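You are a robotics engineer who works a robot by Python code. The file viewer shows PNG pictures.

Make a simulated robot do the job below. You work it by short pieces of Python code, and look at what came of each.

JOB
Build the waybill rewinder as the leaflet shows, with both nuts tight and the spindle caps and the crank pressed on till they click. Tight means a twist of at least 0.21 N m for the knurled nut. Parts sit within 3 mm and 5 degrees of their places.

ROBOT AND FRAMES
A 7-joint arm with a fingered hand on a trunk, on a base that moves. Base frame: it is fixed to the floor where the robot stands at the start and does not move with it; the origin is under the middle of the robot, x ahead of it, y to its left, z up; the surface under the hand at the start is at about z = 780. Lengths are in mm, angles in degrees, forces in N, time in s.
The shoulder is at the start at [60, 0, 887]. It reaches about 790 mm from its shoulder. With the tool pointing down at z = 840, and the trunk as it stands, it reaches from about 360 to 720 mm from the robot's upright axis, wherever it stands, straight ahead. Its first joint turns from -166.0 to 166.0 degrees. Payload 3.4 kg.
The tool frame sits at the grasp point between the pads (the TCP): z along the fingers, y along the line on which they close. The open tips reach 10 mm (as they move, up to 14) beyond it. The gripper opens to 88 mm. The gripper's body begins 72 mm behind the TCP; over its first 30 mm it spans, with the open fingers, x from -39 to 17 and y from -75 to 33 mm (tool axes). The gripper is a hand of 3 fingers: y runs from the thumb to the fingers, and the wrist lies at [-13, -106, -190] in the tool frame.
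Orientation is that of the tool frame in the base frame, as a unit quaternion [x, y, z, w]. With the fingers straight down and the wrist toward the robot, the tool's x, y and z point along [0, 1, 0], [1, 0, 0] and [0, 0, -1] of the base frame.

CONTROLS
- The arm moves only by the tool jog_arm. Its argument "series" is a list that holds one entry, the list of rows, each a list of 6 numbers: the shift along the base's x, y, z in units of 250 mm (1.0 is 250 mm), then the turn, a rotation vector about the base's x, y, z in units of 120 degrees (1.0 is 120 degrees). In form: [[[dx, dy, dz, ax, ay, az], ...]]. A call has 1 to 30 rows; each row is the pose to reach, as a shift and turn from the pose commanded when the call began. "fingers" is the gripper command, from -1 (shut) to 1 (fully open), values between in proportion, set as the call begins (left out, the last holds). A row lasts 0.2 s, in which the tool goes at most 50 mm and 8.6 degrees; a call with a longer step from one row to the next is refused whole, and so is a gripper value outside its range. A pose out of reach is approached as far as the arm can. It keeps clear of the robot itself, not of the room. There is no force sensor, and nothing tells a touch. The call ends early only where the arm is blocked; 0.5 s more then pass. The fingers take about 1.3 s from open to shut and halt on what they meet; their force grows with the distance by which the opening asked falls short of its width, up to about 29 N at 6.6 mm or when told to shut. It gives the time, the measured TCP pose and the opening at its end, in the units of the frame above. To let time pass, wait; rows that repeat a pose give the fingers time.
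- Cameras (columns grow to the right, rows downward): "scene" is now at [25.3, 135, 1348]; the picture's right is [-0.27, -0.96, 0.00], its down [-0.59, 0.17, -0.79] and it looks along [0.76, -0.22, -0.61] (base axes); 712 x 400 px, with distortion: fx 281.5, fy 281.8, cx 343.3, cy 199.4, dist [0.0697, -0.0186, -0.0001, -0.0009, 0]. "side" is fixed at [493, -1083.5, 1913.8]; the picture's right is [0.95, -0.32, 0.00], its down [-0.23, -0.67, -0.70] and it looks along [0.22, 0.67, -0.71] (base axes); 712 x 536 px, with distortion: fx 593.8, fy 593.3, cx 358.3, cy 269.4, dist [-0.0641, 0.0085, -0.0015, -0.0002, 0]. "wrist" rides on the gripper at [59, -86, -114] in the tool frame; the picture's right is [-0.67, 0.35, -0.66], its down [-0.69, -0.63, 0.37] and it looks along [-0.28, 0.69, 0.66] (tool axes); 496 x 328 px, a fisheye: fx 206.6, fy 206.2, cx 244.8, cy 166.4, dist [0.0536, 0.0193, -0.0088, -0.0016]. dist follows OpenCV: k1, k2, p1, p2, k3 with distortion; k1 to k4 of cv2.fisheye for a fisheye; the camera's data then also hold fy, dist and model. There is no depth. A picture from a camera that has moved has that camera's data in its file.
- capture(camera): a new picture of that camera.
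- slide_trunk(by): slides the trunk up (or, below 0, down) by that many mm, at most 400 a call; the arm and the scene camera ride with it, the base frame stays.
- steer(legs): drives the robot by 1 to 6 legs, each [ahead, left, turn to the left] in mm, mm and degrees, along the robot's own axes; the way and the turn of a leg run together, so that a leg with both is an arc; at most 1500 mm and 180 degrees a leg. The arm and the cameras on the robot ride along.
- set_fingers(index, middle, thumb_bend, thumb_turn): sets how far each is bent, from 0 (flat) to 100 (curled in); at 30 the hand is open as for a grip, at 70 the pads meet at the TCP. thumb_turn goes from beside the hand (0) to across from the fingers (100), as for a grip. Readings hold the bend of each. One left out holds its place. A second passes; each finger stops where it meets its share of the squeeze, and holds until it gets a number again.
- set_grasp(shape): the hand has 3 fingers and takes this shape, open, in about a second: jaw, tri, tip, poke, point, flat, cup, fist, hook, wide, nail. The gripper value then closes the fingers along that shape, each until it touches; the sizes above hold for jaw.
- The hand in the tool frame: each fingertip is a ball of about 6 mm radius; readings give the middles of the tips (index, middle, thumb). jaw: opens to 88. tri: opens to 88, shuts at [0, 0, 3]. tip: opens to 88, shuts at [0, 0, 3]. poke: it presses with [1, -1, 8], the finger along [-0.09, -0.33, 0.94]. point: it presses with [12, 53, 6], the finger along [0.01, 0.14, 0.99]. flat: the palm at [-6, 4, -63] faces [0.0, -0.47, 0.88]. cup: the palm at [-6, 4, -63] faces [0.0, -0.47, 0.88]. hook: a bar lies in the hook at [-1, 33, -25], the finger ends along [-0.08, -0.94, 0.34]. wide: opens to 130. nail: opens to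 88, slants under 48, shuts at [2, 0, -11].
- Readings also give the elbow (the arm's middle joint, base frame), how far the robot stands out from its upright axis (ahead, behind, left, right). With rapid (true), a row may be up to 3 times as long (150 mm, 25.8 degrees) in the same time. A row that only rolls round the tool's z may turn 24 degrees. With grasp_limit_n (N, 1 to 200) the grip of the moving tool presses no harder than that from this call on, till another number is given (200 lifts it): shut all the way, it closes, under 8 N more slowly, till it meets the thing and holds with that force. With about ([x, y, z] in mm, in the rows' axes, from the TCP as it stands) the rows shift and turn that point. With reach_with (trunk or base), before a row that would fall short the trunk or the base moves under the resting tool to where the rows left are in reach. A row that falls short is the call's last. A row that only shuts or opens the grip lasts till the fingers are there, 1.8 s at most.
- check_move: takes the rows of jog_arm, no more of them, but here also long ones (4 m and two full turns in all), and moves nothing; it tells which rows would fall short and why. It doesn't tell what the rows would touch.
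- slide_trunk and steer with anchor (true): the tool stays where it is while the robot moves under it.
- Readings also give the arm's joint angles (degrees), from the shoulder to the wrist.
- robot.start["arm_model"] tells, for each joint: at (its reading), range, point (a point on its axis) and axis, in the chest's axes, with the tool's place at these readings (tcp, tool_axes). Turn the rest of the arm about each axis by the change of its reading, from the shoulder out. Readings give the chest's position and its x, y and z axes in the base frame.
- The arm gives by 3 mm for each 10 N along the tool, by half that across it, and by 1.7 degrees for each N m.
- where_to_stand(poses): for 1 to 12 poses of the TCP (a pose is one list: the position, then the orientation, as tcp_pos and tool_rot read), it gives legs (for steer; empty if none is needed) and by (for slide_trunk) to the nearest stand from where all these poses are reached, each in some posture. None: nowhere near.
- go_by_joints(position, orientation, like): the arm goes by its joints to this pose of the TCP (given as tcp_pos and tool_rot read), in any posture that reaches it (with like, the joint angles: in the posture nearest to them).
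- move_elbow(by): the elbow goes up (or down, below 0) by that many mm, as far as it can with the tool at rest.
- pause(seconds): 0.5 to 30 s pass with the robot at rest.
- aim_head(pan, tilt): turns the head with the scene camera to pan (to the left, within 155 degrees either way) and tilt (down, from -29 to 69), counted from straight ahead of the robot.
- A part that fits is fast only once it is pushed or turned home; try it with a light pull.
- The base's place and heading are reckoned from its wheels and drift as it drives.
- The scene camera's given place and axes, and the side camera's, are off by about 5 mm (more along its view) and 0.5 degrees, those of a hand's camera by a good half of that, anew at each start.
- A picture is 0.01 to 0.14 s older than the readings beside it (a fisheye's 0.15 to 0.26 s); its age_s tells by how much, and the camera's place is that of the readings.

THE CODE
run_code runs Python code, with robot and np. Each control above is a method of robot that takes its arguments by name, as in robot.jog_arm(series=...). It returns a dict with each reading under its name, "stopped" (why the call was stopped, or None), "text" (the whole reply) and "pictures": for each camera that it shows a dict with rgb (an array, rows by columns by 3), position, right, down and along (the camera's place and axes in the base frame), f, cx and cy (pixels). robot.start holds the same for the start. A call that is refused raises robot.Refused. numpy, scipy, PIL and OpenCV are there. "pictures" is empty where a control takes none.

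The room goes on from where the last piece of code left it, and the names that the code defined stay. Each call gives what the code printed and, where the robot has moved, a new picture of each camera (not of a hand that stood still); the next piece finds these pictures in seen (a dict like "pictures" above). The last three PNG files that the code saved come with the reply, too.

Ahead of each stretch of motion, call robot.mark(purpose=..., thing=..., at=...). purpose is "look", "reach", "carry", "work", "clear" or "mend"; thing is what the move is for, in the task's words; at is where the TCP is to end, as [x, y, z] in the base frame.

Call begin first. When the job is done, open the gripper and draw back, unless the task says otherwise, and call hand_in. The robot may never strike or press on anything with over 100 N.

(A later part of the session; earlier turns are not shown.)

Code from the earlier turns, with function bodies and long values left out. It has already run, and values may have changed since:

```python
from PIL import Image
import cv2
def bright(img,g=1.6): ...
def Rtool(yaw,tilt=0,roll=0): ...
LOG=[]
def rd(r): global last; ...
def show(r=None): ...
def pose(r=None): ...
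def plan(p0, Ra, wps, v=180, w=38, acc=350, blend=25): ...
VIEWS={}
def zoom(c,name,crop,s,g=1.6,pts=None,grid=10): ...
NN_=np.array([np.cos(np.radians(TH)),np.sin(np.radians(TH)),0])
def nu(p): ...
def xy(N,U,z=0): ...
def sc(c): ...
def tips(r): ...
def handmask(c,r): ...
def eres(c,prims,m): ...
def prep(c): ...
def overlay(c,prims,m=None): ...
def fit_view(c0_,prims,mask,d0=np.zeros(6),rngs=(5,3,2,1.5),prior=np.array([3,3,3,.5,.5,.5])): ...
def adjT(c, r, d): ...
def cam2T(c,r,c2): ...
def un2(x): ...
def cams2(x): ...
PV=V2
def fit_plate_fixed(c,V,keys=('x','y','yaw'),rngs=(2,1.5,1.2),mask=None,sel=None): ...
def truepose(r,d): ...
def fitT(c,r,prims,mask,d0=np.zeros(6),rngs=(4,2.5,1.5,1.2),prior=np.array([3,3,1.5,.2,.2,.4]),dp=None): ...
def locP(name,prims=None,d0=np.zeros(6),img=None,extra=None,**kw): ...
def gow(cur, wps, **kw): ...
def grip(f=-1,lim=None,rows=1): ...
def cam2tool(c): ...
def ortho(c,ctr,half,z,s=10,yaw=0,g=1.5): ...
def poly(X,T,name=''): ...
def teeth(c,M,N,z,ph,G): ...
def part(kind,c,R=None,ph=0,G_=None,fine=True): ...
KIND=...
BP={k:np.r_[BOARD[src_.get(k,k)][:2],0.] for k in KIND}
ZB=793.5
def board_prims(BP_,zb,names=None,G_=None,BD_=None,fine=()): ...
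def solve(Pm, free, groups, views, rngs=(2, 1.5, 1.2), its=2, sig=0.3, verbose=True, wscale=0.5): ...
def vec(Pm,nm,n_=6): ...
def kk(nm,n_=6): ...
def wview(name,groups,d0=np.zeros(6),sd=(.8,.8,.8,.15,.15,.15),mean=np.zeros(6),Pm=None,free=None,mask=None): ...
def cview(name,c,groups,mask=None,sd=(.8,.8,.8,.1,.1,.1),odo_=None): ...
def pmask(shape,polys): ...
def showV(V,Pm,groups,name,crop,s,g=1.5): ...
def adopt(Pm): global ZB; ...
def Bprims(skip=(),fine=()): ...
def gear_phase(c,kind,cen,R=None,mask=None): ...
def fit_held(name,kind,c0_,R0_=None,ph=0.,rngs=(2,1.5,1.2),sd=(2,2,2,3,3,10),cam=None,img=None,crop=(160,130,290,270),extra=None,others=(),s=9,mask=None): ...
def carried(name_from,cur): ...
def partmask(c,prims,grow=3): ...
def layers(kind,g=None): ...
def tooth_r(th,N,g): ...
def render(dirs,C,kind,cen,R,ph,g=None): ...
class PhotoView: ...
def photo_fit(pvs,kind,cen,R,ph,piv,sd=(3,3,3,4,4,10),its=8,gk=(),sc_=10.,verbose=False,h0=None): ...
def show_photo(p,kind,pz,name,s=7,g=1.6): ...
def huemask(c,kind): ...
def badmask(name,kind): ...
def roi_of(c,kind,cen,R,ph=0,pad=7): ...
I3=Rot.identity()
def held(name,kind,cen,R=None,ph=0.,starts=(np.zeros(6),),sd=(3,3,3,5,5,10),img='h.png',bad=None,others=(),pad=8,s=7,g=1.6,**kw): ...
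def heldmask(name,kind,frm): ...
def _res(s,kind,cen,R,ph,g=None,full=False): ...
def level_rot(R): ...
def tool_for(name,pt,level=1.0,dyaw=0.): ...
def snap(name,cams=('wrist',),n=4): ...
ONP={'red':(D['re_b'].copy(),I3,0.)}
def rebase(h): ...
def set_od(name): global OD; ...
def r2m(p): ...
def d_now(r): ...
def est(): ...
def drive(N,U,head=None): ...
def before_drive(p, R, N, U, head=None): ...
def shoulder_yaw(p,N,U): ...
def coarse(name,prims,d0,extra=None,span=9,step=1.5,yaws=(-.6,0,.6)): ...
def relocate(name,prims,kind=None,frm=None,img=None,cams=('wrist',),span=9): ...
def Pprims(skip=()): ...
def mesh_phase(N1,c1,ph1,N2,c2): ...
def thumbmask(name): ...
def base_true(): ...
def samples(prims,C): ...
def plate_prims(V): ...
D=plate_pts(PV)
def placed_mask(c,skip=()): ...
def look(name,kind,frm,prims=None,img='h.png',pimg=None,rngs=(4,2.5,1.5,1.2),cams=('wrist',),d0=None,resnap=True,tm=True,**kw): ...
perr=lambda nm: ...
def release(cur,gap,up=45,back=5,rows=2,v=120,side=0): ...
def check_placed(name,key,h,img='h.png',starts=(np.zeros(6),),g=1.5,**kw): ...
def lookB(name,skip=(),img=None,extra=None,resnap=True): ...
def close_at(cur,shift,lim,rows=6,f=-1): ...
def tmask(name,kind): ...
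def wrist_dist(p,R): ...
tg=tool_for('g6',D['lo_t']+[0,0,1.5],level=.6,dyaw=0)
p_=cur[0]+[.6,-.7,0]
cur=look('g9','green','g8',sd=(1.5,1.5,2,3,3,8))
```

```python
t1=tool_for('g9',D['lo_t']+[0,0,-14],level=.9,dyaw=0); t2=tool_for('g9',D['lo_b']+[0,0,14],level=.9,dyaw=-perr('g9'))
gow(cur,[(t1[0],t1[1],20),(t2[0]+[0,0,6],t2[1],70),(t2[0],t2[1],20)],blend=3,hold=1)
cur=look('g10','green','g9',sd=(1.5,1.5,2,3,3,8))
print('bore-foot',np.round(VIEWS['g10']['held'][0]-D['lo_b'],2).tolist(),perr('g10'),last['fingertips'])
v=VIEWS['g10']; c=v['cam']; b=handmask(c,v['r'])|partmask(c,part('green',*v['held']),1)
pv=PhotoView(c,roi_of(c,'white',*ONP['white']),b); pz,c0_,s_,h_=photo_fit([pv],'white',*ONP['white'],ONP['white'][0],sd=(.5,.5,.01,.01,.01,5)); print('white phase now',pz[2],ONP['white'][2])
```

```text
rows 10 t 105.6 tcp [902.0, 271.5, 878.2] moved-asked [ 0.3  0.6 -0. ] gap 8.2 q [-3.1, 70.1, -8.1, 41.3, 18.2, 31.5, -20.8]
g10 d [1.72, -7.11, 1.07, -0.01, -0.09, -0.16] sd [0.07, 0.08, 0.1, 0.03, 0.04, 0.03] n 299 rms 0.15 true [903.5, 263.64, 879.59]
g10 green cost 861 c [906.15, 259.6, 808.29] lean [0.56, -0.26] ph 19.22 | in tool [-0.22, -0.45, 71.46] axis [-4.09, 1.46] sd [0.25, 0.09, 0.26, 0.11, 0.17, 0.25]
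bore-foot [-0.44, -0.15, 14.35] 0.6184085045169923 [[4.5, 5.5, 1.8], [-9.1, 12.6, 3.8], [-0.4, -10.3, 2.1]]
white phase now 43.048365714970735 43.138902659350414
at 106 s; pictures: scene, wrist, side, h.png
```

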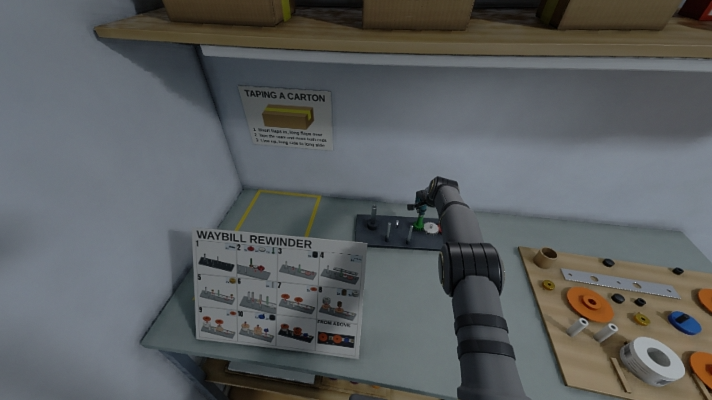

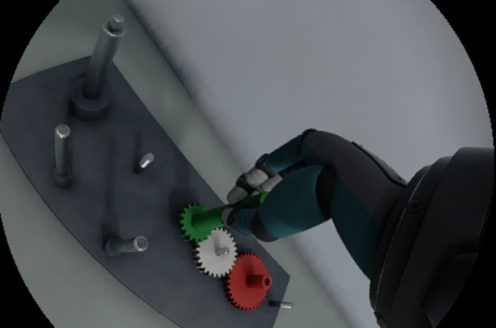

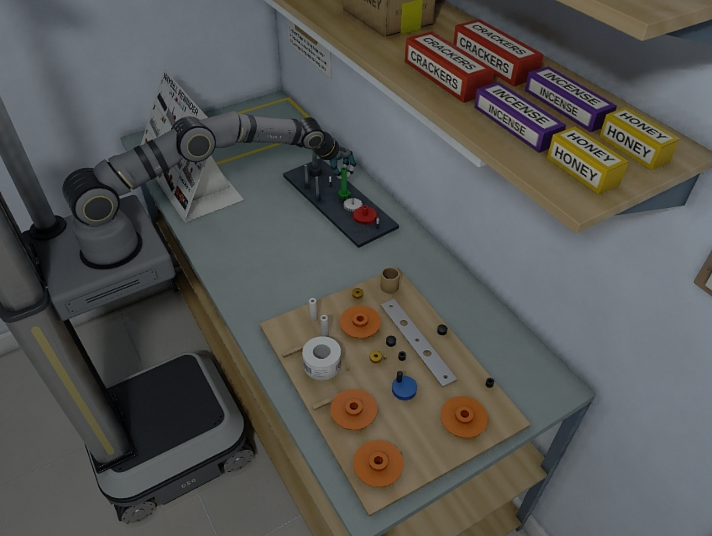

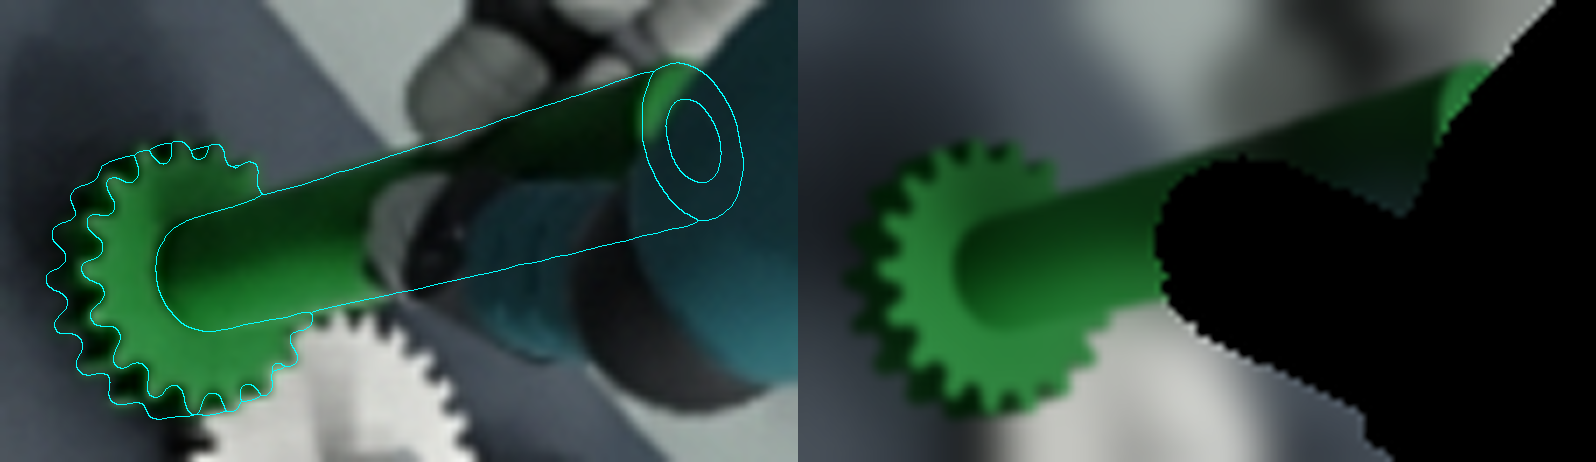

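```python
tg=tool_for('g10',VIEWS['g10']['held'][0]*[1,1,0]+[0,0,PV['z']-.5],level=0,dyaw=-.5)
gow(cur,[(np.r_[tg[0][:2],cur[0][2]-2],tg[1],10),(tg[0],tg[1],14)],blend=.5,hold=1)
cur=look('g11','green','g10',sd=(1.5,1.5,3,3,3,8))
print('bore-foot',np.round(VIEWS['g11']['held'][0]-D['lo_b'],2).tolist(),perr('g11'),last['fingertips'])
```

```text
rows 6 t 107.0 tcp [901.5, 270.9, 864.5] moved-asked [-0.5 -0.6  1.2] gap 8.3 q [-2.9, 72.2, -7.8, 40.0, 18.2, 30.6, -21.0]
g11 d [1.75, -6.84, 0.33, 0.03, 0.05, -0.22] sd [0.07, 0.07, 0.1, 0.03, 0.04, 0.03] n 296 rms 0.14 true [903.35, 263.6, 865.34]
g11 green cost 770 c [905.41, 259.57, 795.39] lean [-0.03, 0.06] ph 19.51 | in tool [-0.11, -0.99, 70.09] axis [-3.54, 1.06] sd [0.19, 0.09, 0.21, 0.11, 0.16, 0.24]
bore-foot [-1.17, -0.17, 1.45] 0.9064130838187339 [[4.5, 5.5, 1.8], [-8.8, 10.9, 3.3], [-0.4, -10.3, 2.1]]
at 107 s; pictures: scene, wrist, side, h.png
```

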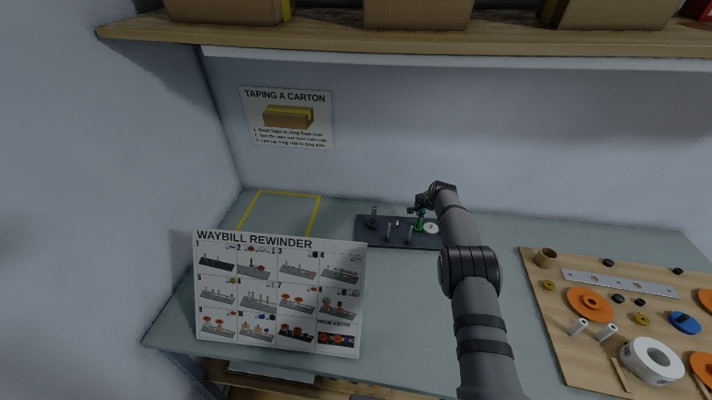

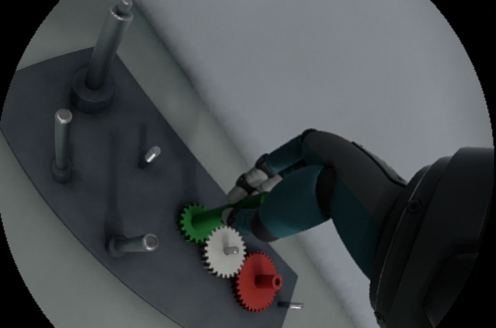

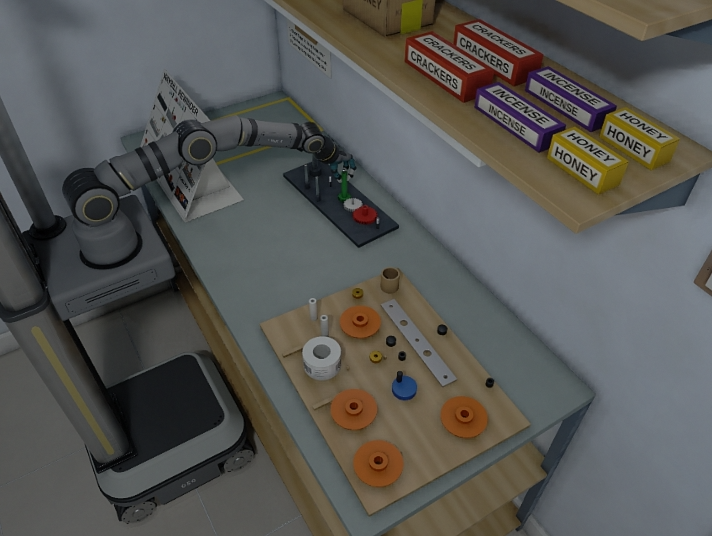

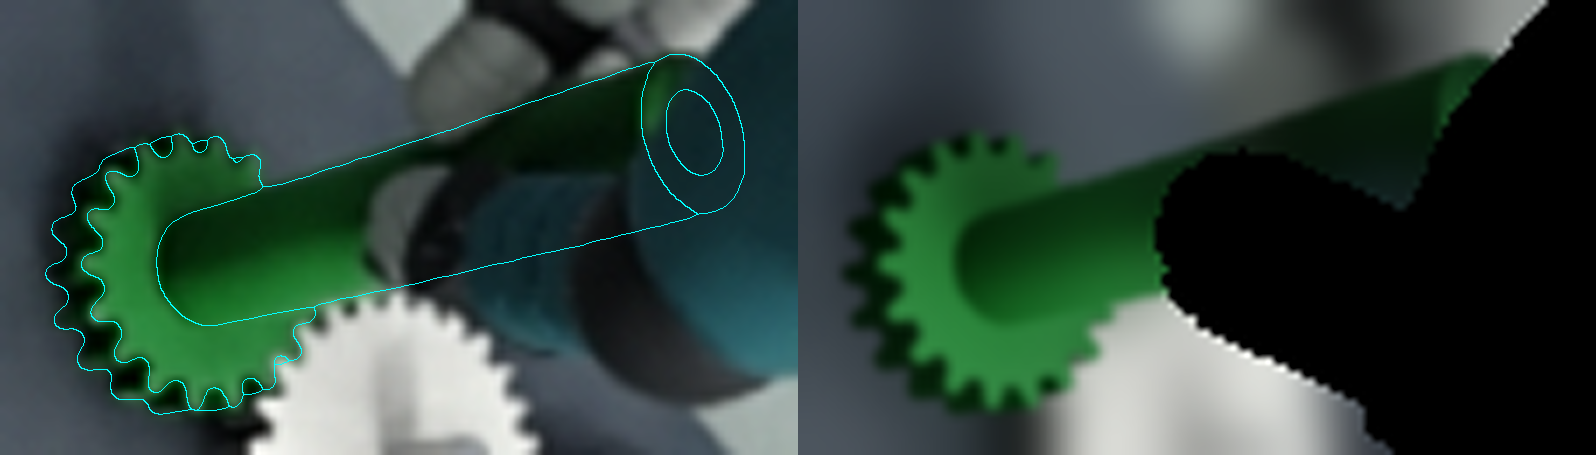

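```python
import inspect
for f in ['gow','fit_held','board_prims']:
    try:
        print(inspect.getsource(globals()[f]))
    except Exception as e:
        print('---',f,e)
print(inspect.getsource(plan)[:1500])
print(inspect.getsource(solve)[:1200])
show()
for k in ['scene','side','wrist']:
    c=robot.capture(camera=k)['pictures'][k]
    Image.fromarray(cv2.resize(bright(c['rgb'],1.4),None,fx=2,fy=2,interpolation=cv2.INTER_CUBIC)).save(k+'.png')
```

```text
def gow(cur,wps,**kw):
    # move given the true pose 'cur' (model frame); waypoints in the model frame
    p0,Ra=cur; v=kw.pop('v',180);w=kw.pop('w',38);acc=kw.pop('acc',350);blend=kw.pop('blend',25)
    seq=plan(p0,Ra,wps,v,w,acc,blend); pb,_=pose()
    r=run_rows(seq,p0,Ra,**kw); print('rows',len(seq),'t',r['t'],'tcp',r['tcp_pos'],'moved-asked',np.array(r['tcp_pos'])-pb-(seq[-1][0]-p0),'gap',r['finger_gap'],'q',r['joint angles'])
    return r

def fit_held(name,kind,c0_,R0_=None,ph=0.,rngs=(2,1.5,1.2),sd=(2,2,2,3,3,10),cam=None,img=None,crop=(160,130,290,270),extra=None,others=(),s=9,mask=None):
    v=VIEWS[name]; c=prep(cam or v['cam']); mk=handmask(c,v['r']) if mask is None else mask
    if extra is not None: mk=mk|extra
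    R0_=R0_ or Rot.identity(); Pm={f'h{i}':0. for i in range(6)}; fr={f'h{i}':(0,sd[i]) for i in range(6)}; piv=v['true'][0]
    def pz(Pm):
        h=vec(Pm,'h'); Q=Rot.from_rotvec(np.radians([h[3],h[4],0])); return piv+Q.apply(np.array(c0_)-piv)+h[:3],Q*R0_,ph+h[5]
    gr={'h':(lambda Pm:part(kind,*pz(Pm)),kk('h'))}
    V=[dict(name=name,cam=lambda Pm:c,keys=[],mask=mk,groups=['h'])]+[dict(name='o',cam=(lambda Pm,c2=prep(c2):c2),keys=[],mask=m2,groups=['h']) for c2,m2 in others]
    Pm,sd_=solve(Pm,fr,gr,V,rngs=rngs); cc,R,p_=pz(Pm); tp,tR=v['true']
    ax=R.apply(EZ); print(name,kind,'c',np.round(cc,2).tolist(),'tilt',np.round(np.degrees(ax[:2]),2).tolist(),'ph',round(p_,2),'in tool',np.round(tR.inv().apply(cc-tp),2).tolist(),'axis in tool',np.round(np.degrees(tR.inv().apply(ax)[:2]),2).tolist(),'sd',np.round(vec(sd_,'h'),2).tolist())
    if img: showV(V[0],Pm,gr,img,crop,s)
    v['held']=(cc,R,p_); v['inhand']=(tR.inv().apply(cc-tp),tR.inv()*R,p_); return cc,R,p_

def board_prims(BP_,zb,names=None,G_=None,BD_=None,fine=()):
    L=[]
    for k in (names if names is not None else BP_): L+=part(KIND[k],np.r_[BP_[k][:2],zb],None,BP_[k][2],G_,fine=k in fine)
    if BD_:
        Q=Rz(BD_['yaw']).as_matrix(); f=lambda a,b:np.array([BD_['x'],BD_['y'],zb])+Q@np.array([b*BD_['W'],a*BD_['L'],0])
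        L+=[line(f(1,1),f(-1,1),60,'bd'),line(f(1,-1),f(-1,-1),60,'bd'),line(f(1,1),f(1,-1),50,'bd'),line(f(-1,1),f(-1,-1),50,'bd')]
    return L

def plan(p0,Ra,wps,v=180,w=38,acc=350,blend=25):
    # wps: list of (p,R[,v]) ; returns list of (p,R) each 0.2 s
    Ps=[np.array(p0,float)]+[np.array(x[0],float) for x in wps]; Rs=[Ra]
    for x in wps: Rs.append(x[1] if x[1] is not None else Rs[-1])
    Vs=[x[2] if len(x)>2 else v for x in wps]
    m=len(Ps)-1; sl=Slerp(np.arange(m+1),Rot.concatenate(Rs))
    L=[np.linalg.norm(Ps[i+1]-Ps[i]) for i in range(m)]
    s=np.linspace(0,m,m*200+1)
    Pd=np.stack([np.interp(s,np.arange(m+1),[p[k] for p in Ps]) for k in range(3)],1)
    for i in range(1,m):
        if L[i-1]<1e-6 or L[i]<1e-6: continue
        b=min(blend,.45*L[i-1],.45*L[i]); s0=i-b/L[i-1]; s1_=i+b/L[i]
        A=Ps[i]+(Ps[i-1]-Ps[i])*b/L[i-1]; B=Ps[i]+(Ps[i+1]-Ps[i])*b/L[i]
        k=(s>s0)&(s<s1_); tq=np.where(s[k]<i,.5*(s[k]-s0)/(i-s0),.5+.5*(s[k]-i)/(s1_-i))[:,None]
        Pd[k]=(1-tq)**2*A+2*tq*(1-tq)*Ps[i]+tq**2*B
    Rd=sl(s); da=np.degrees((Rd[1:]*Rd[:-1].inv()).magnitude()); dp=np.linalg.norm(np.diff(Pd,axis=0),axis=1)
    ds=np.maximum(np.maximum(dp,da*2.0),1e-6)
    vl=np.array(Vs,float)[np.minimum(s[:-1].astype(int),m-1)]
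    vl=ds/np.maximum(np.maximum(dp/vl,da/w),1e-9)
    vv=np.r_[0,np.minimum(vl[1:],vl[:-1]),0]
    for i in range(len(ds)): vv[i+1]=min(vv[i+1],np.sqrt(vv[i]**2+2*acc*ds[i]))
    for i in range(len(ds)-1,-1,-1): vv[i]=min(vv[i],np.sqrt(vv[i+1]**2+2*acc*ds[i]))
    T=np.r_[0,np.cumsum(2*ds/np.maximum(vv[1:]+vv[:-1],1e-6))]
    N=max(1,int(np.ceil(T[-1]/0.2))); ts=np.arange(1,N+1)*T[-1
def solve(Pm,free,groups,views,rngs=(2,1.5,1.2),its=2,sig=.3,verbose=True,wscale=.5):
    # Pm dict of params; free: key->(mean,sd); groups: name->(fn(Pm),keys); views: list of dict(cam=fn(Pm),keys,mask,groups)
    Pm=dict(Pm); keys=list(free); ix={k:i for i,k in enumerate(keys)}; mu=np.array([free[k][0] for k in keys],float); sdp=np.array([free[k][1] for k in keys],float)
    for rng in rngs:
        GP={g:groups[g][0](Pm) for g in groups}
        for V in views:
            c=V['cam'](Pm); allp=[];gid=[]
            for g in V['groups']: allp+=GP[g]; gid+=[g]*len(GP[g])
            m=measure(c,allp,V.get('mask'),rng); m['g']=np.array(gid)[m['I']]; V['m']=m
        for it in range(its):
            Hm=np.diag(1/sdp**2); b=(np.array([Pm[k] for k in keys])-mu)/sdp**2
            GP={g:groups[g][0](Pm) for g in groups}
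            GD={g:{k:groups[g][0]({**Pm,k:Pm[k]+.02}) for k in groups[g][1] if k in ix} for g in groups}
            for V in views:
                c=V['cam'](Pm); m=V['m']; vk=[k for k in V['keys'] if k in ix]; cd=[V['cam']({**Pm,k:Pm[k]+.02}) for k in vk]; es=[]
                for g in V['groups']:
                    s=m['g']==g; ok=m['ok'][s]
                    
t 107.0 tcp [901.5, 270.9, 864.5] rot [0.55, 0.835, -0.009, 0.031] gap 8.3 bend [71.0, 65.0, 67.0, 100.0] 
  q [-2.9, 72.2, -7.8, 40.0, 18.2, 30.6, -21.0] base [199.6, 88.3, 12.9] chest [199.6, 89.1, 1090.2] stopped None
at 107 s; pictures: scene.png, side.png, wrist.png
```

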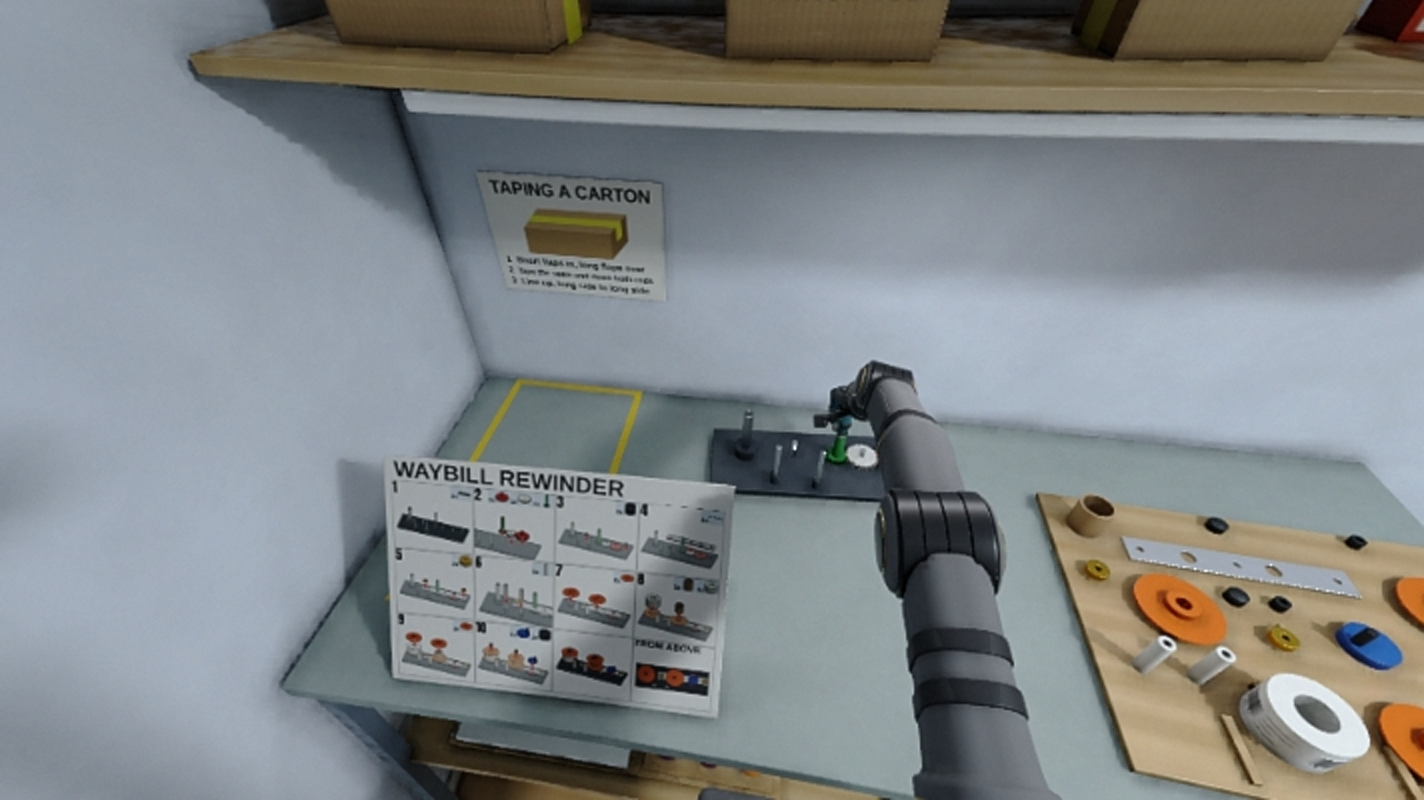

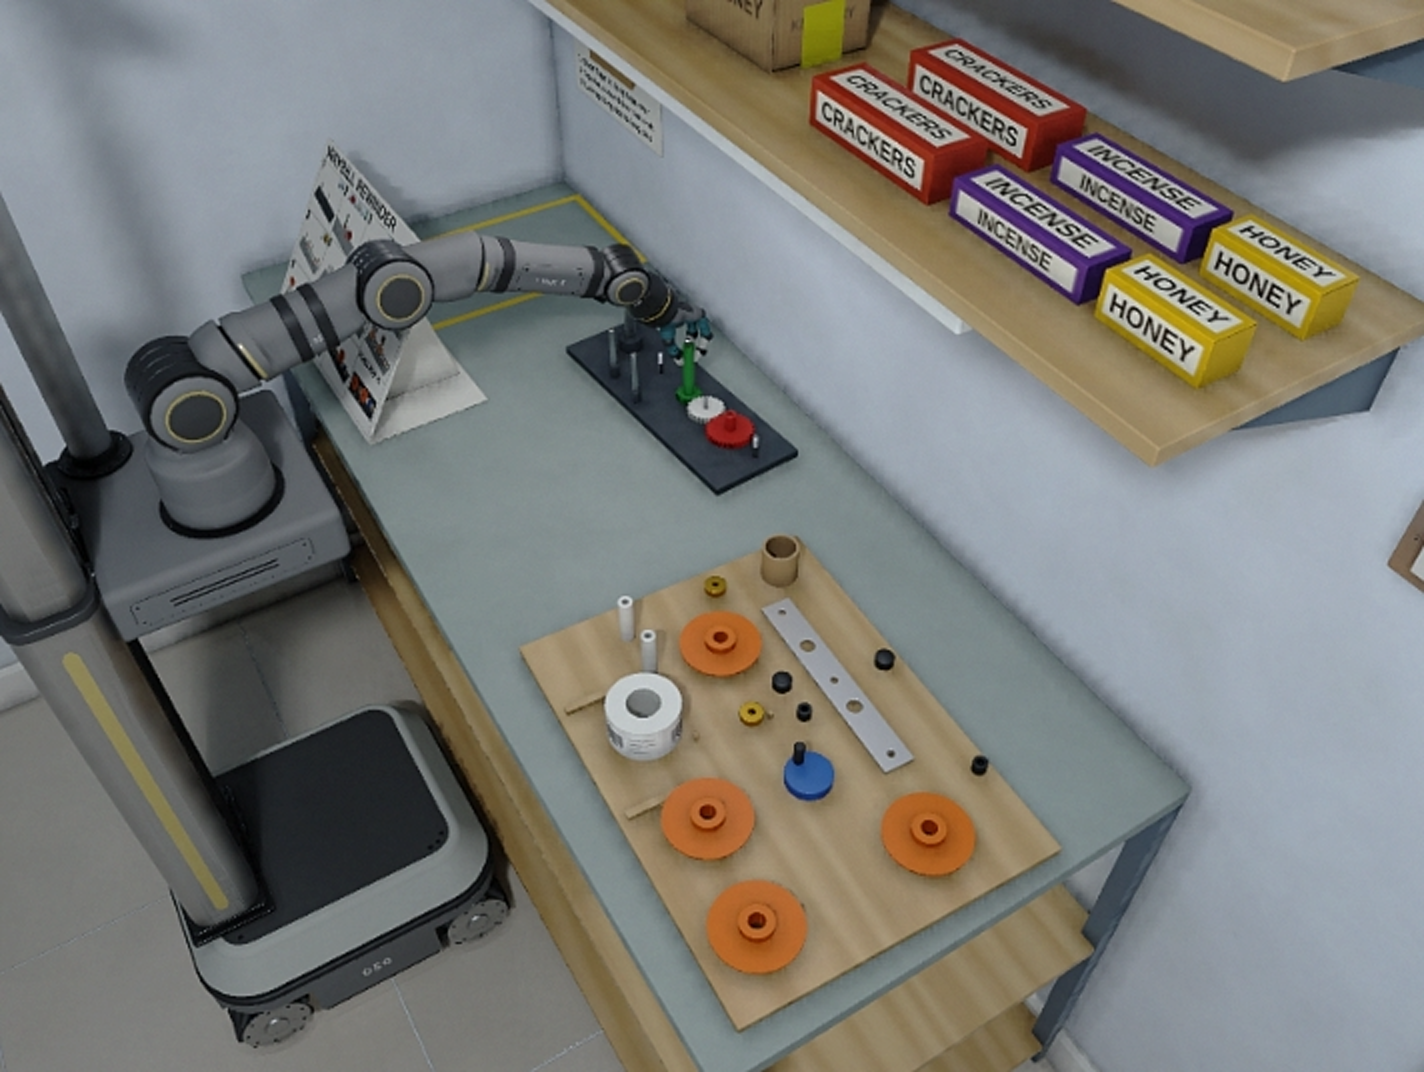

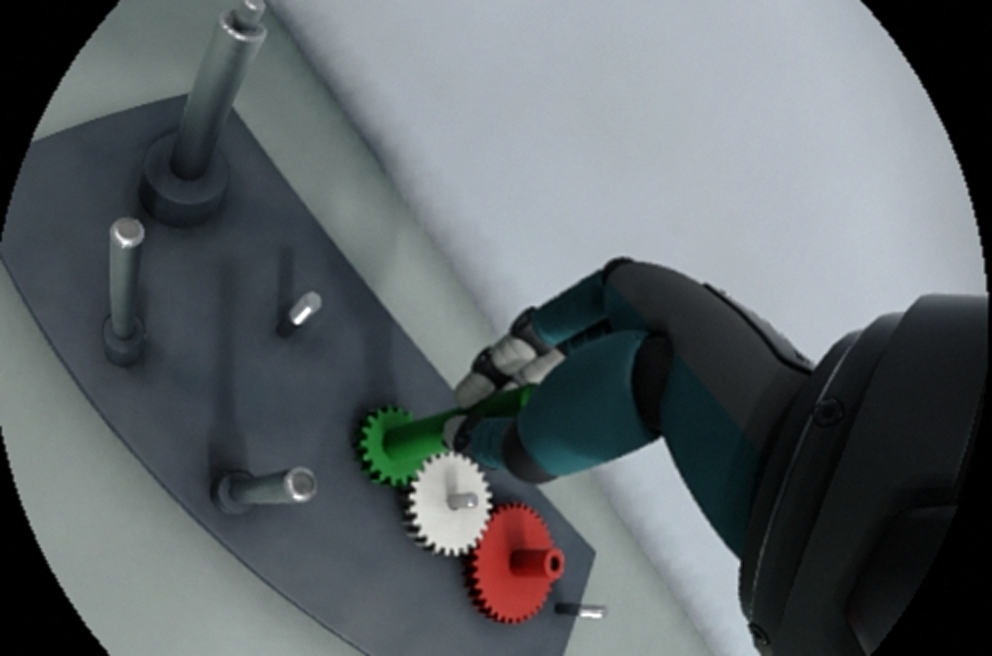

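```python
robot.mark(purpose='clear',thing='green gear with tube',at=(cur[0]+[0,0,62]-5*NN_).round().tolist())
r=release(cur,32,up=62); show(r)
cur=check_placed('g12','green',(D['lo_b']+[0,0,.7],I3,rebase(VIEWS['g11']['held'])[2]))
```

```text
t 109.9 tcp [896.4, 269.3, 924.9] rot [0.55, 0.835, -0.011, 0.03] gap 31.8 bend [55.0, 55.0, 56.0, 100.0] 
  q [-3.5, 63.0, -8.5, 45.5, 17.3, 34.4, -20.2] base [199.6, 88.3, 12.9] chest [200.0, 89.1, 1090.1] stopped None
g12 d [3.78, -7.03, -1.66, 0.02, -0.1, -0.21] sd [0.13, 0.11, 0.14, 0.04, 0.06, 0.03] n 319 rms 0.15 true [898.82, 262.51, 923.6]
g12 green cost 593 c [904.71, 259.51, 797.26] lean [-0.1, 0.14] ph 49.85 | in tool [2.93, 1.85, 126.47] axis [-3.45, 1.05] sd [0.22, 0.12, 0.25, 0.08, 0.1, 0.3]
at 110 s; pictures: scene, wrist, side, h.png
```

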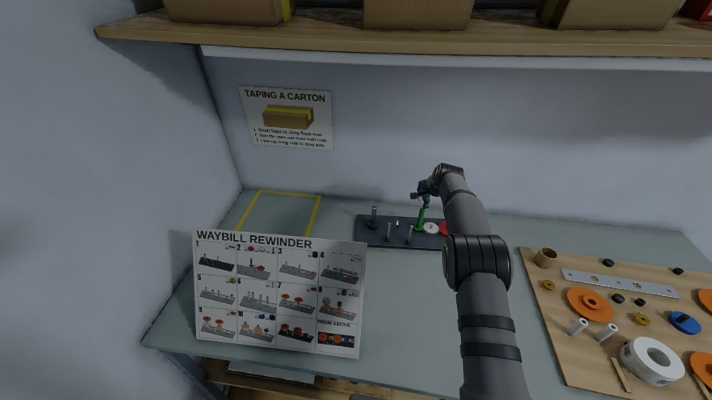

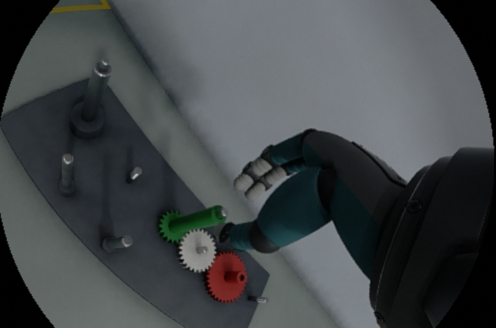

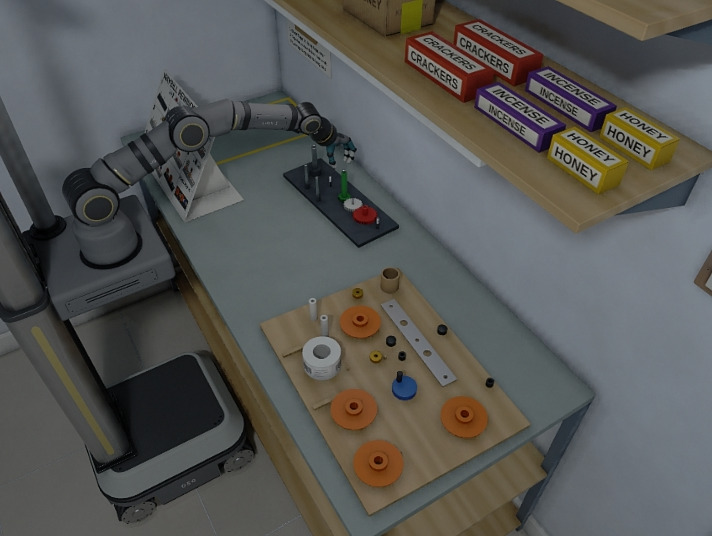

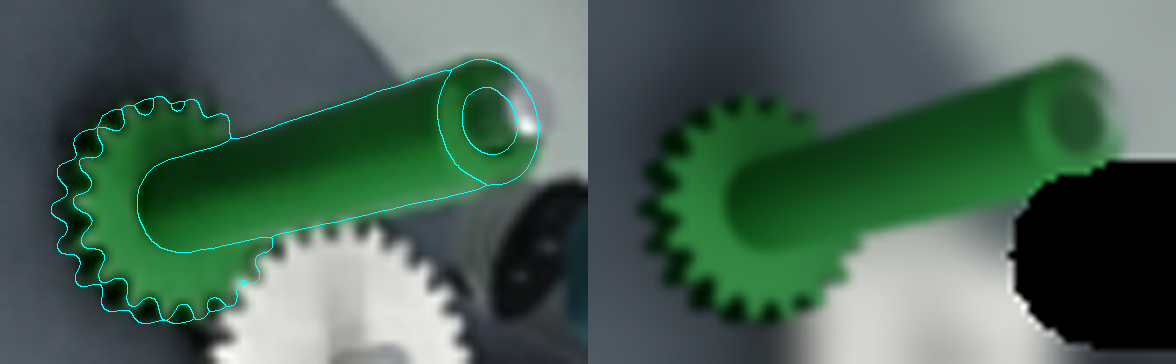

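```python
h=held('g12','green',D['lo_b']+[0,0,.7],I3,49.85,sd=(.15,.15,3,.15,.15,10),img=None)
ONP['green']=(D['lo_b']+[0,0,.4],I3,h[2])
print(ONP)
v=VIEWS['g12']
pr=plate_prims(PV)+sum([part(KIND[k],*h_) for k,h_ in ONP.items()],[])
zoom(v['cam'],'a.png',(140,180,290,320),8,1.6,overlay(v['cam'],pr));
```

```text
g12 green cost 612 c [905.82, 259.25, 795.08] lean [0.27, 0.13] ph 49.77 | in tool [2.4, 2.72, 128.7] axis [-3.6, 1.38] sd [0.12, 0.09, 0.24, 0.07, 0.07, 0.29]
{'red': (array([937.1, 160.3, 794.6]), Rotation.from_matrix(array([[1., 0., 0.],
                            [0., 1., 0.],
                            [0., 0., 1.]])), np.float64(33.8574430488928)), 'white': (array([918.9, 217.5, 795.4]), Rotation.from_matrix(array([[ 1., -0., -0.],
                            [-0.,  1., -0.],
                            [ 0.,  0.,  1.]])), np.float64(43.138902659350414)), 'green': (array([906.6, 259.7, 794.3]), Rotation.from_matrix(array([[1., 0., 0.],
                            [0., 1., 0.],
                            [0., 0., 1.]])), np.float64(49.77459194399448))}
at 110 s; pictures: a.png
```

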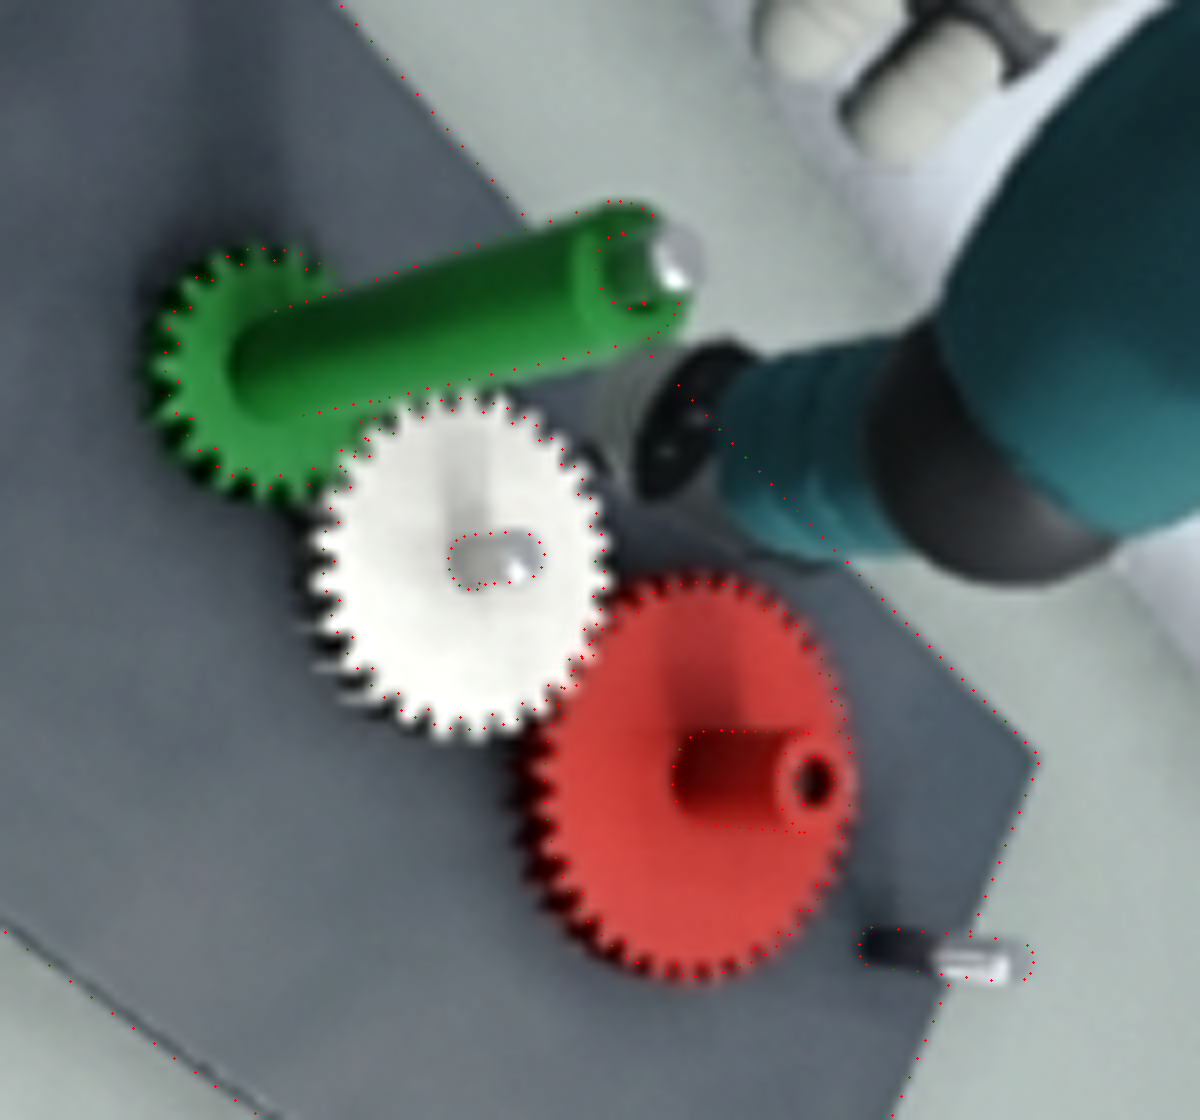

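```python
print(list(VIEWS.keys()))
for k,v in VIEWS.items():
    if 'true' in v and nu(v['true'][0])[1]<-250: print(k,np.round(nu(v['true'][0]),0),[x for x in v if x in('wrist','scene','side')])
gg={}
for r in LOG:
    if 'fingertips' in r and r.get('finger_gap') is not None:
        p,R=pose(r)
        try:
            t=R.inv().apply(tips(r)-p); gg[round(r['finger_gap'])]=np.round(t,1).tolist()
        except Exception as e: pass
for k in sorted(gg): print(k,gg[k])
print(last['fingertips'])
```

```text
['v2', 'p1', 'p2', 'p3', 'p4', 'p5', 'p6', 'p7', 'p8', 'p9', 'p10', 'r1', 'r2', 'r3', 'r4', 'r5', 'r5b', 'r6', 'r7', 'r8', 'r9', 'w1', 'w2', 'w3', 'w4', 'w5', 'w6', 'w7', 'w8', 'w9', 'w10', 'w11', 'g1', 'g2', 'g3', 'g4', 'g5', 'g6', 'g7', 'g8', 'g9', 'g10', 'g11', 'g12']
r1 [ 576. -306.  914.] ['wrist', 'scene']
r2 [ 574. -304.  821.] ['wrist']
r3 [ 575. -304.  821.] ['wrist']
w1 [ 668. -681.  908.] ['wrist', 'side']
w2 [ 669. -675.  804.] ['wrist']
w3 [ 667. -678.  803.] ['wrist']
g1 [ 854. -572.  942.] ['wrist']
g2 [ 876. -579.  865.] ['wrist']
g3 [ 875. -580.  864.] ['wrist']
g4 [ 875. -579.  909.] ['wrist']
0 [[5.7, -20.0, -8.7], [-8.2, 3.0, -44.5], [-1.6, 15.7, -6.5]]
3 [[3.3, -4.7, -2.6], [-6.7, -2.5, -44.4], [-4.5, 7.0, -4.2]]
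7 [[3.7, 5.7, 2.9], [-8.7, 11.3, 2.6], [-1.9, -10.6, 2.7]]
8 [[4.5, 5.5, 1.8], [-8.8, 10.9, 3.3], [-0.4, -10.3, 2.1]]
9 [[4.5, 5.5, 1.8], [-8.4, 10.3, 3.5], [-0.9, -11.6, 1.5]]
10 [[4.5, 5.5, 1.8], [-8.2, 10.9, 1.8], [0.7, -11.0, 1.3]]
11 [[4.3, 12.6, 3.1], [-10.1, 10.6, 3.6], [1.0, -9.8, 1.9]]
28 [[1.5, 14.3, 2.1], [-6.6, -2.8, -41.2], [0.5, -18.4, 2.1]]
30 [[5.3, 22.5, 3.4], [-9.6, 21.7, 4.2], [-0.1, -23.0, 3.8]]
31 [[0.5, 21.2, 2.9], [-7.5, -3.4, -39.1], [0.3, -21.2, 1.8]]
32 [[5.1, 22.0, 2.9], [-8.9, 22.5, 3.0], [0.0, -23.3, 3.1]]
34 [[5.4, 23.1, 2.3], [-8.8, 23.1, 2.9], [0.4, -23.3, 3.6]]
35 [[5.5, 23.3, 3.4], [-9.1, 23.9, 2.3], [0.2, -25.7, 2.6]]
39 [[5.1, 25.1, 3.5], [-8.5, 26.9, 3.3], [-0.6, -27.1, 3.6]]
41 [[4.8, 23.5, 3.2], [-8.3, 24.8, 4.0], [-0.1, -32.0, 3.4]]
42 [[5.1, 23.8, 2.9], [-8.3, 24.8, 4.0], [-0.2, -32.7, 2.4]]
43 [[4.8, 23.5, 3.2], [-8.3, 24.8, 4.0], [-0.6, -30.9, 2.7]]
44 [[4.6, 24.5, 2.9], [-9.8, 26.4, 2.4], [-0.2, -32.7, 2.4]]
45 [[5.2, 29.1, 2.9], [-8.2, 28.7, 2.5], [-0.1, -28.9, 2.9]]
65 [[4.8, 37.4, 2.4], [-10.1, 37.8, 3.1], [-0.1, -38.8, 3.4]]
73 [[4.2, 41.7, 3.5], [-10.3, 41.7, 3.5], [0.1, -43.3, 2.6]]
80 [[3.6, 43.8, 4.2], [-9.3, 44.4, 3.7], [-2.1, -43.5, 2.7]]
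84 [[0.9, 47.2, 3.6], [-7.8, -3.5, -38.2], [0.3, -48.5, 3.1]]
88 [[5.2, 49.4, 1.3], [-9.1, 50.2, 3.2], [0.0, -49.2, 1.1]]
[[5.1, 22.0, 2.9], [-8.9, 22.5, 3.0], [0.0, -23.3, 3.1]]
at 110 s; pictures: none, as the robot has not moved
```

```python
ims=[]
for nm in ['w1','g1']:
    v=VIEWS[nm]; ims.append(ortho(v['cam'],xy(750,-515),90,ZB,s=4,yaw=12.7,g=1.6))
c=sc(robot.capture(camera='side')['pictures']['side'])
try:
    ims.append(ortho(c,xy(750,-515),90,ZB,s=4,yaw=12.7,g=1.6))
except Exception as e: print(e)
Image.fromarray(np.hstack(ims)).save('a.png')
```

```text
at 110 s; pictures: none, as the robot has not moved
```

```python
print([i.shape for i in ims]); Image.fromarray(np.hstack(ims)).save('o1.png')
```

```text
[(720, 720, 3), (720, 720, 3), (720, 720, 3)]
at 110 s; pictures: none, as the robot has not moved
```

```python
import os; print(os.getcwd())
for i,im in enumerate(ims): Image.fromarray(im).save(f'o{i}.png')
```

```text
/workdir/runs/start0
at 110 s; pictures: o0.png, o1.png, o2.png
```

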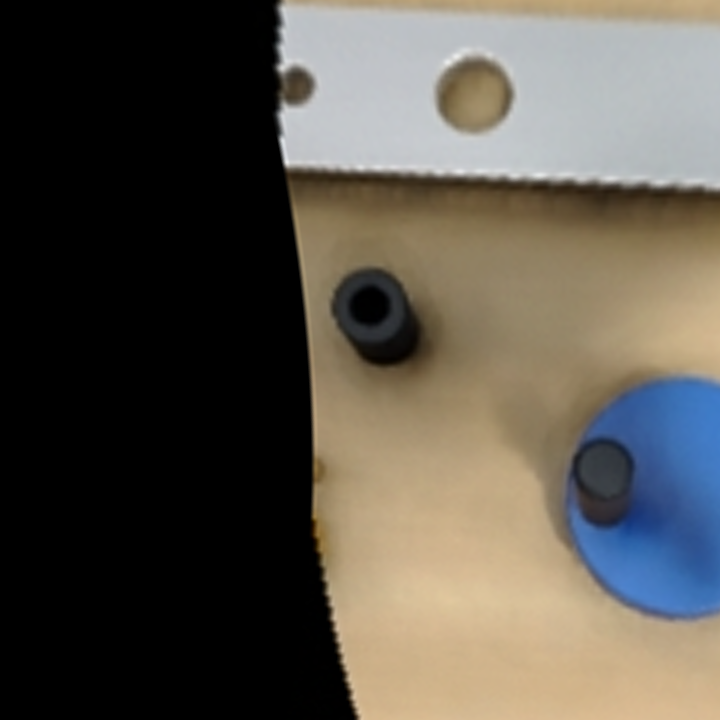

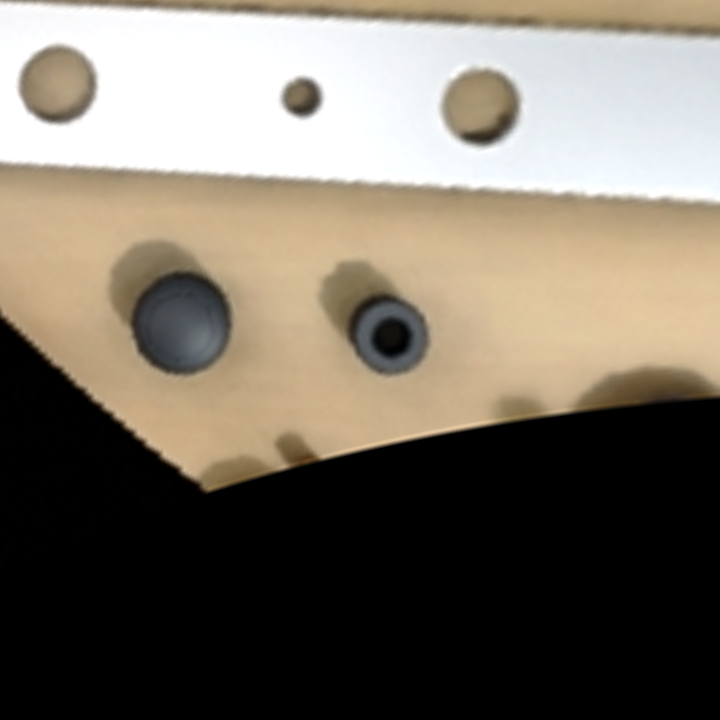

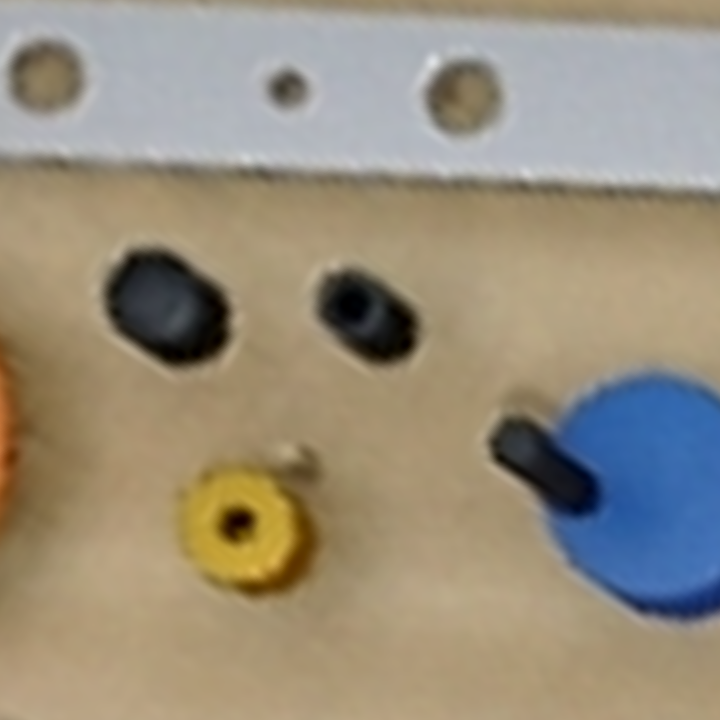

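```python
def bp(key,z=0): return np.r_[BP[key][:2],ZB+z]
def go_over(p,R,N,U,via=(),**kw):
    pb,Rb=before_drive(p,R,N,U); gow(cur,list(via)+[(pb,Rb)],**kw); return drive(N,U)
N_,U_=206,-190
Rg=Rtool(shoulder_yaw(bp('sp1'),N_,U_),1.0); ph_=bp('sp1',112)
robot.mark(purpose='reach',thing='first spacer',at=bp('sp1',10).round().tolist())
go_over(ph_,Rg,N_,U_,v=220)
cur=relocate('s1',Bprims(),img='a.png'); print(nu(cur[0]))
```

```text
rows 12 t 113.3 tcp [810.6, -108.5, 905.2] moved-asked [-0.9  1.6 -1.2] gap 31.8 q [27.1, 46.4, -11.7, 79.8, 25.7, 17.6, -20.1]
drove [-10.3, -226.7] 0.0 -> nu [ 205.8 -193.5] 12.71 t 115.3 None
s1 d [0.15, -4.51, 0.21, -0.25, -0.03, -0.25] sd [0.16, 0.1, 0.12, 0.05, 0.08, 0.02] n 608 rms 0.28 true [852.67, -340.66, 906.9]
  drift [-1.4, 2.36, 1.86, -0.3, -0.03, -0.04]
  base [ 205.2 -190.5] 12.67
[ 756.9 -519.8  906.9]
at 115 s; pictures: scene, wrist, side, a.png
```

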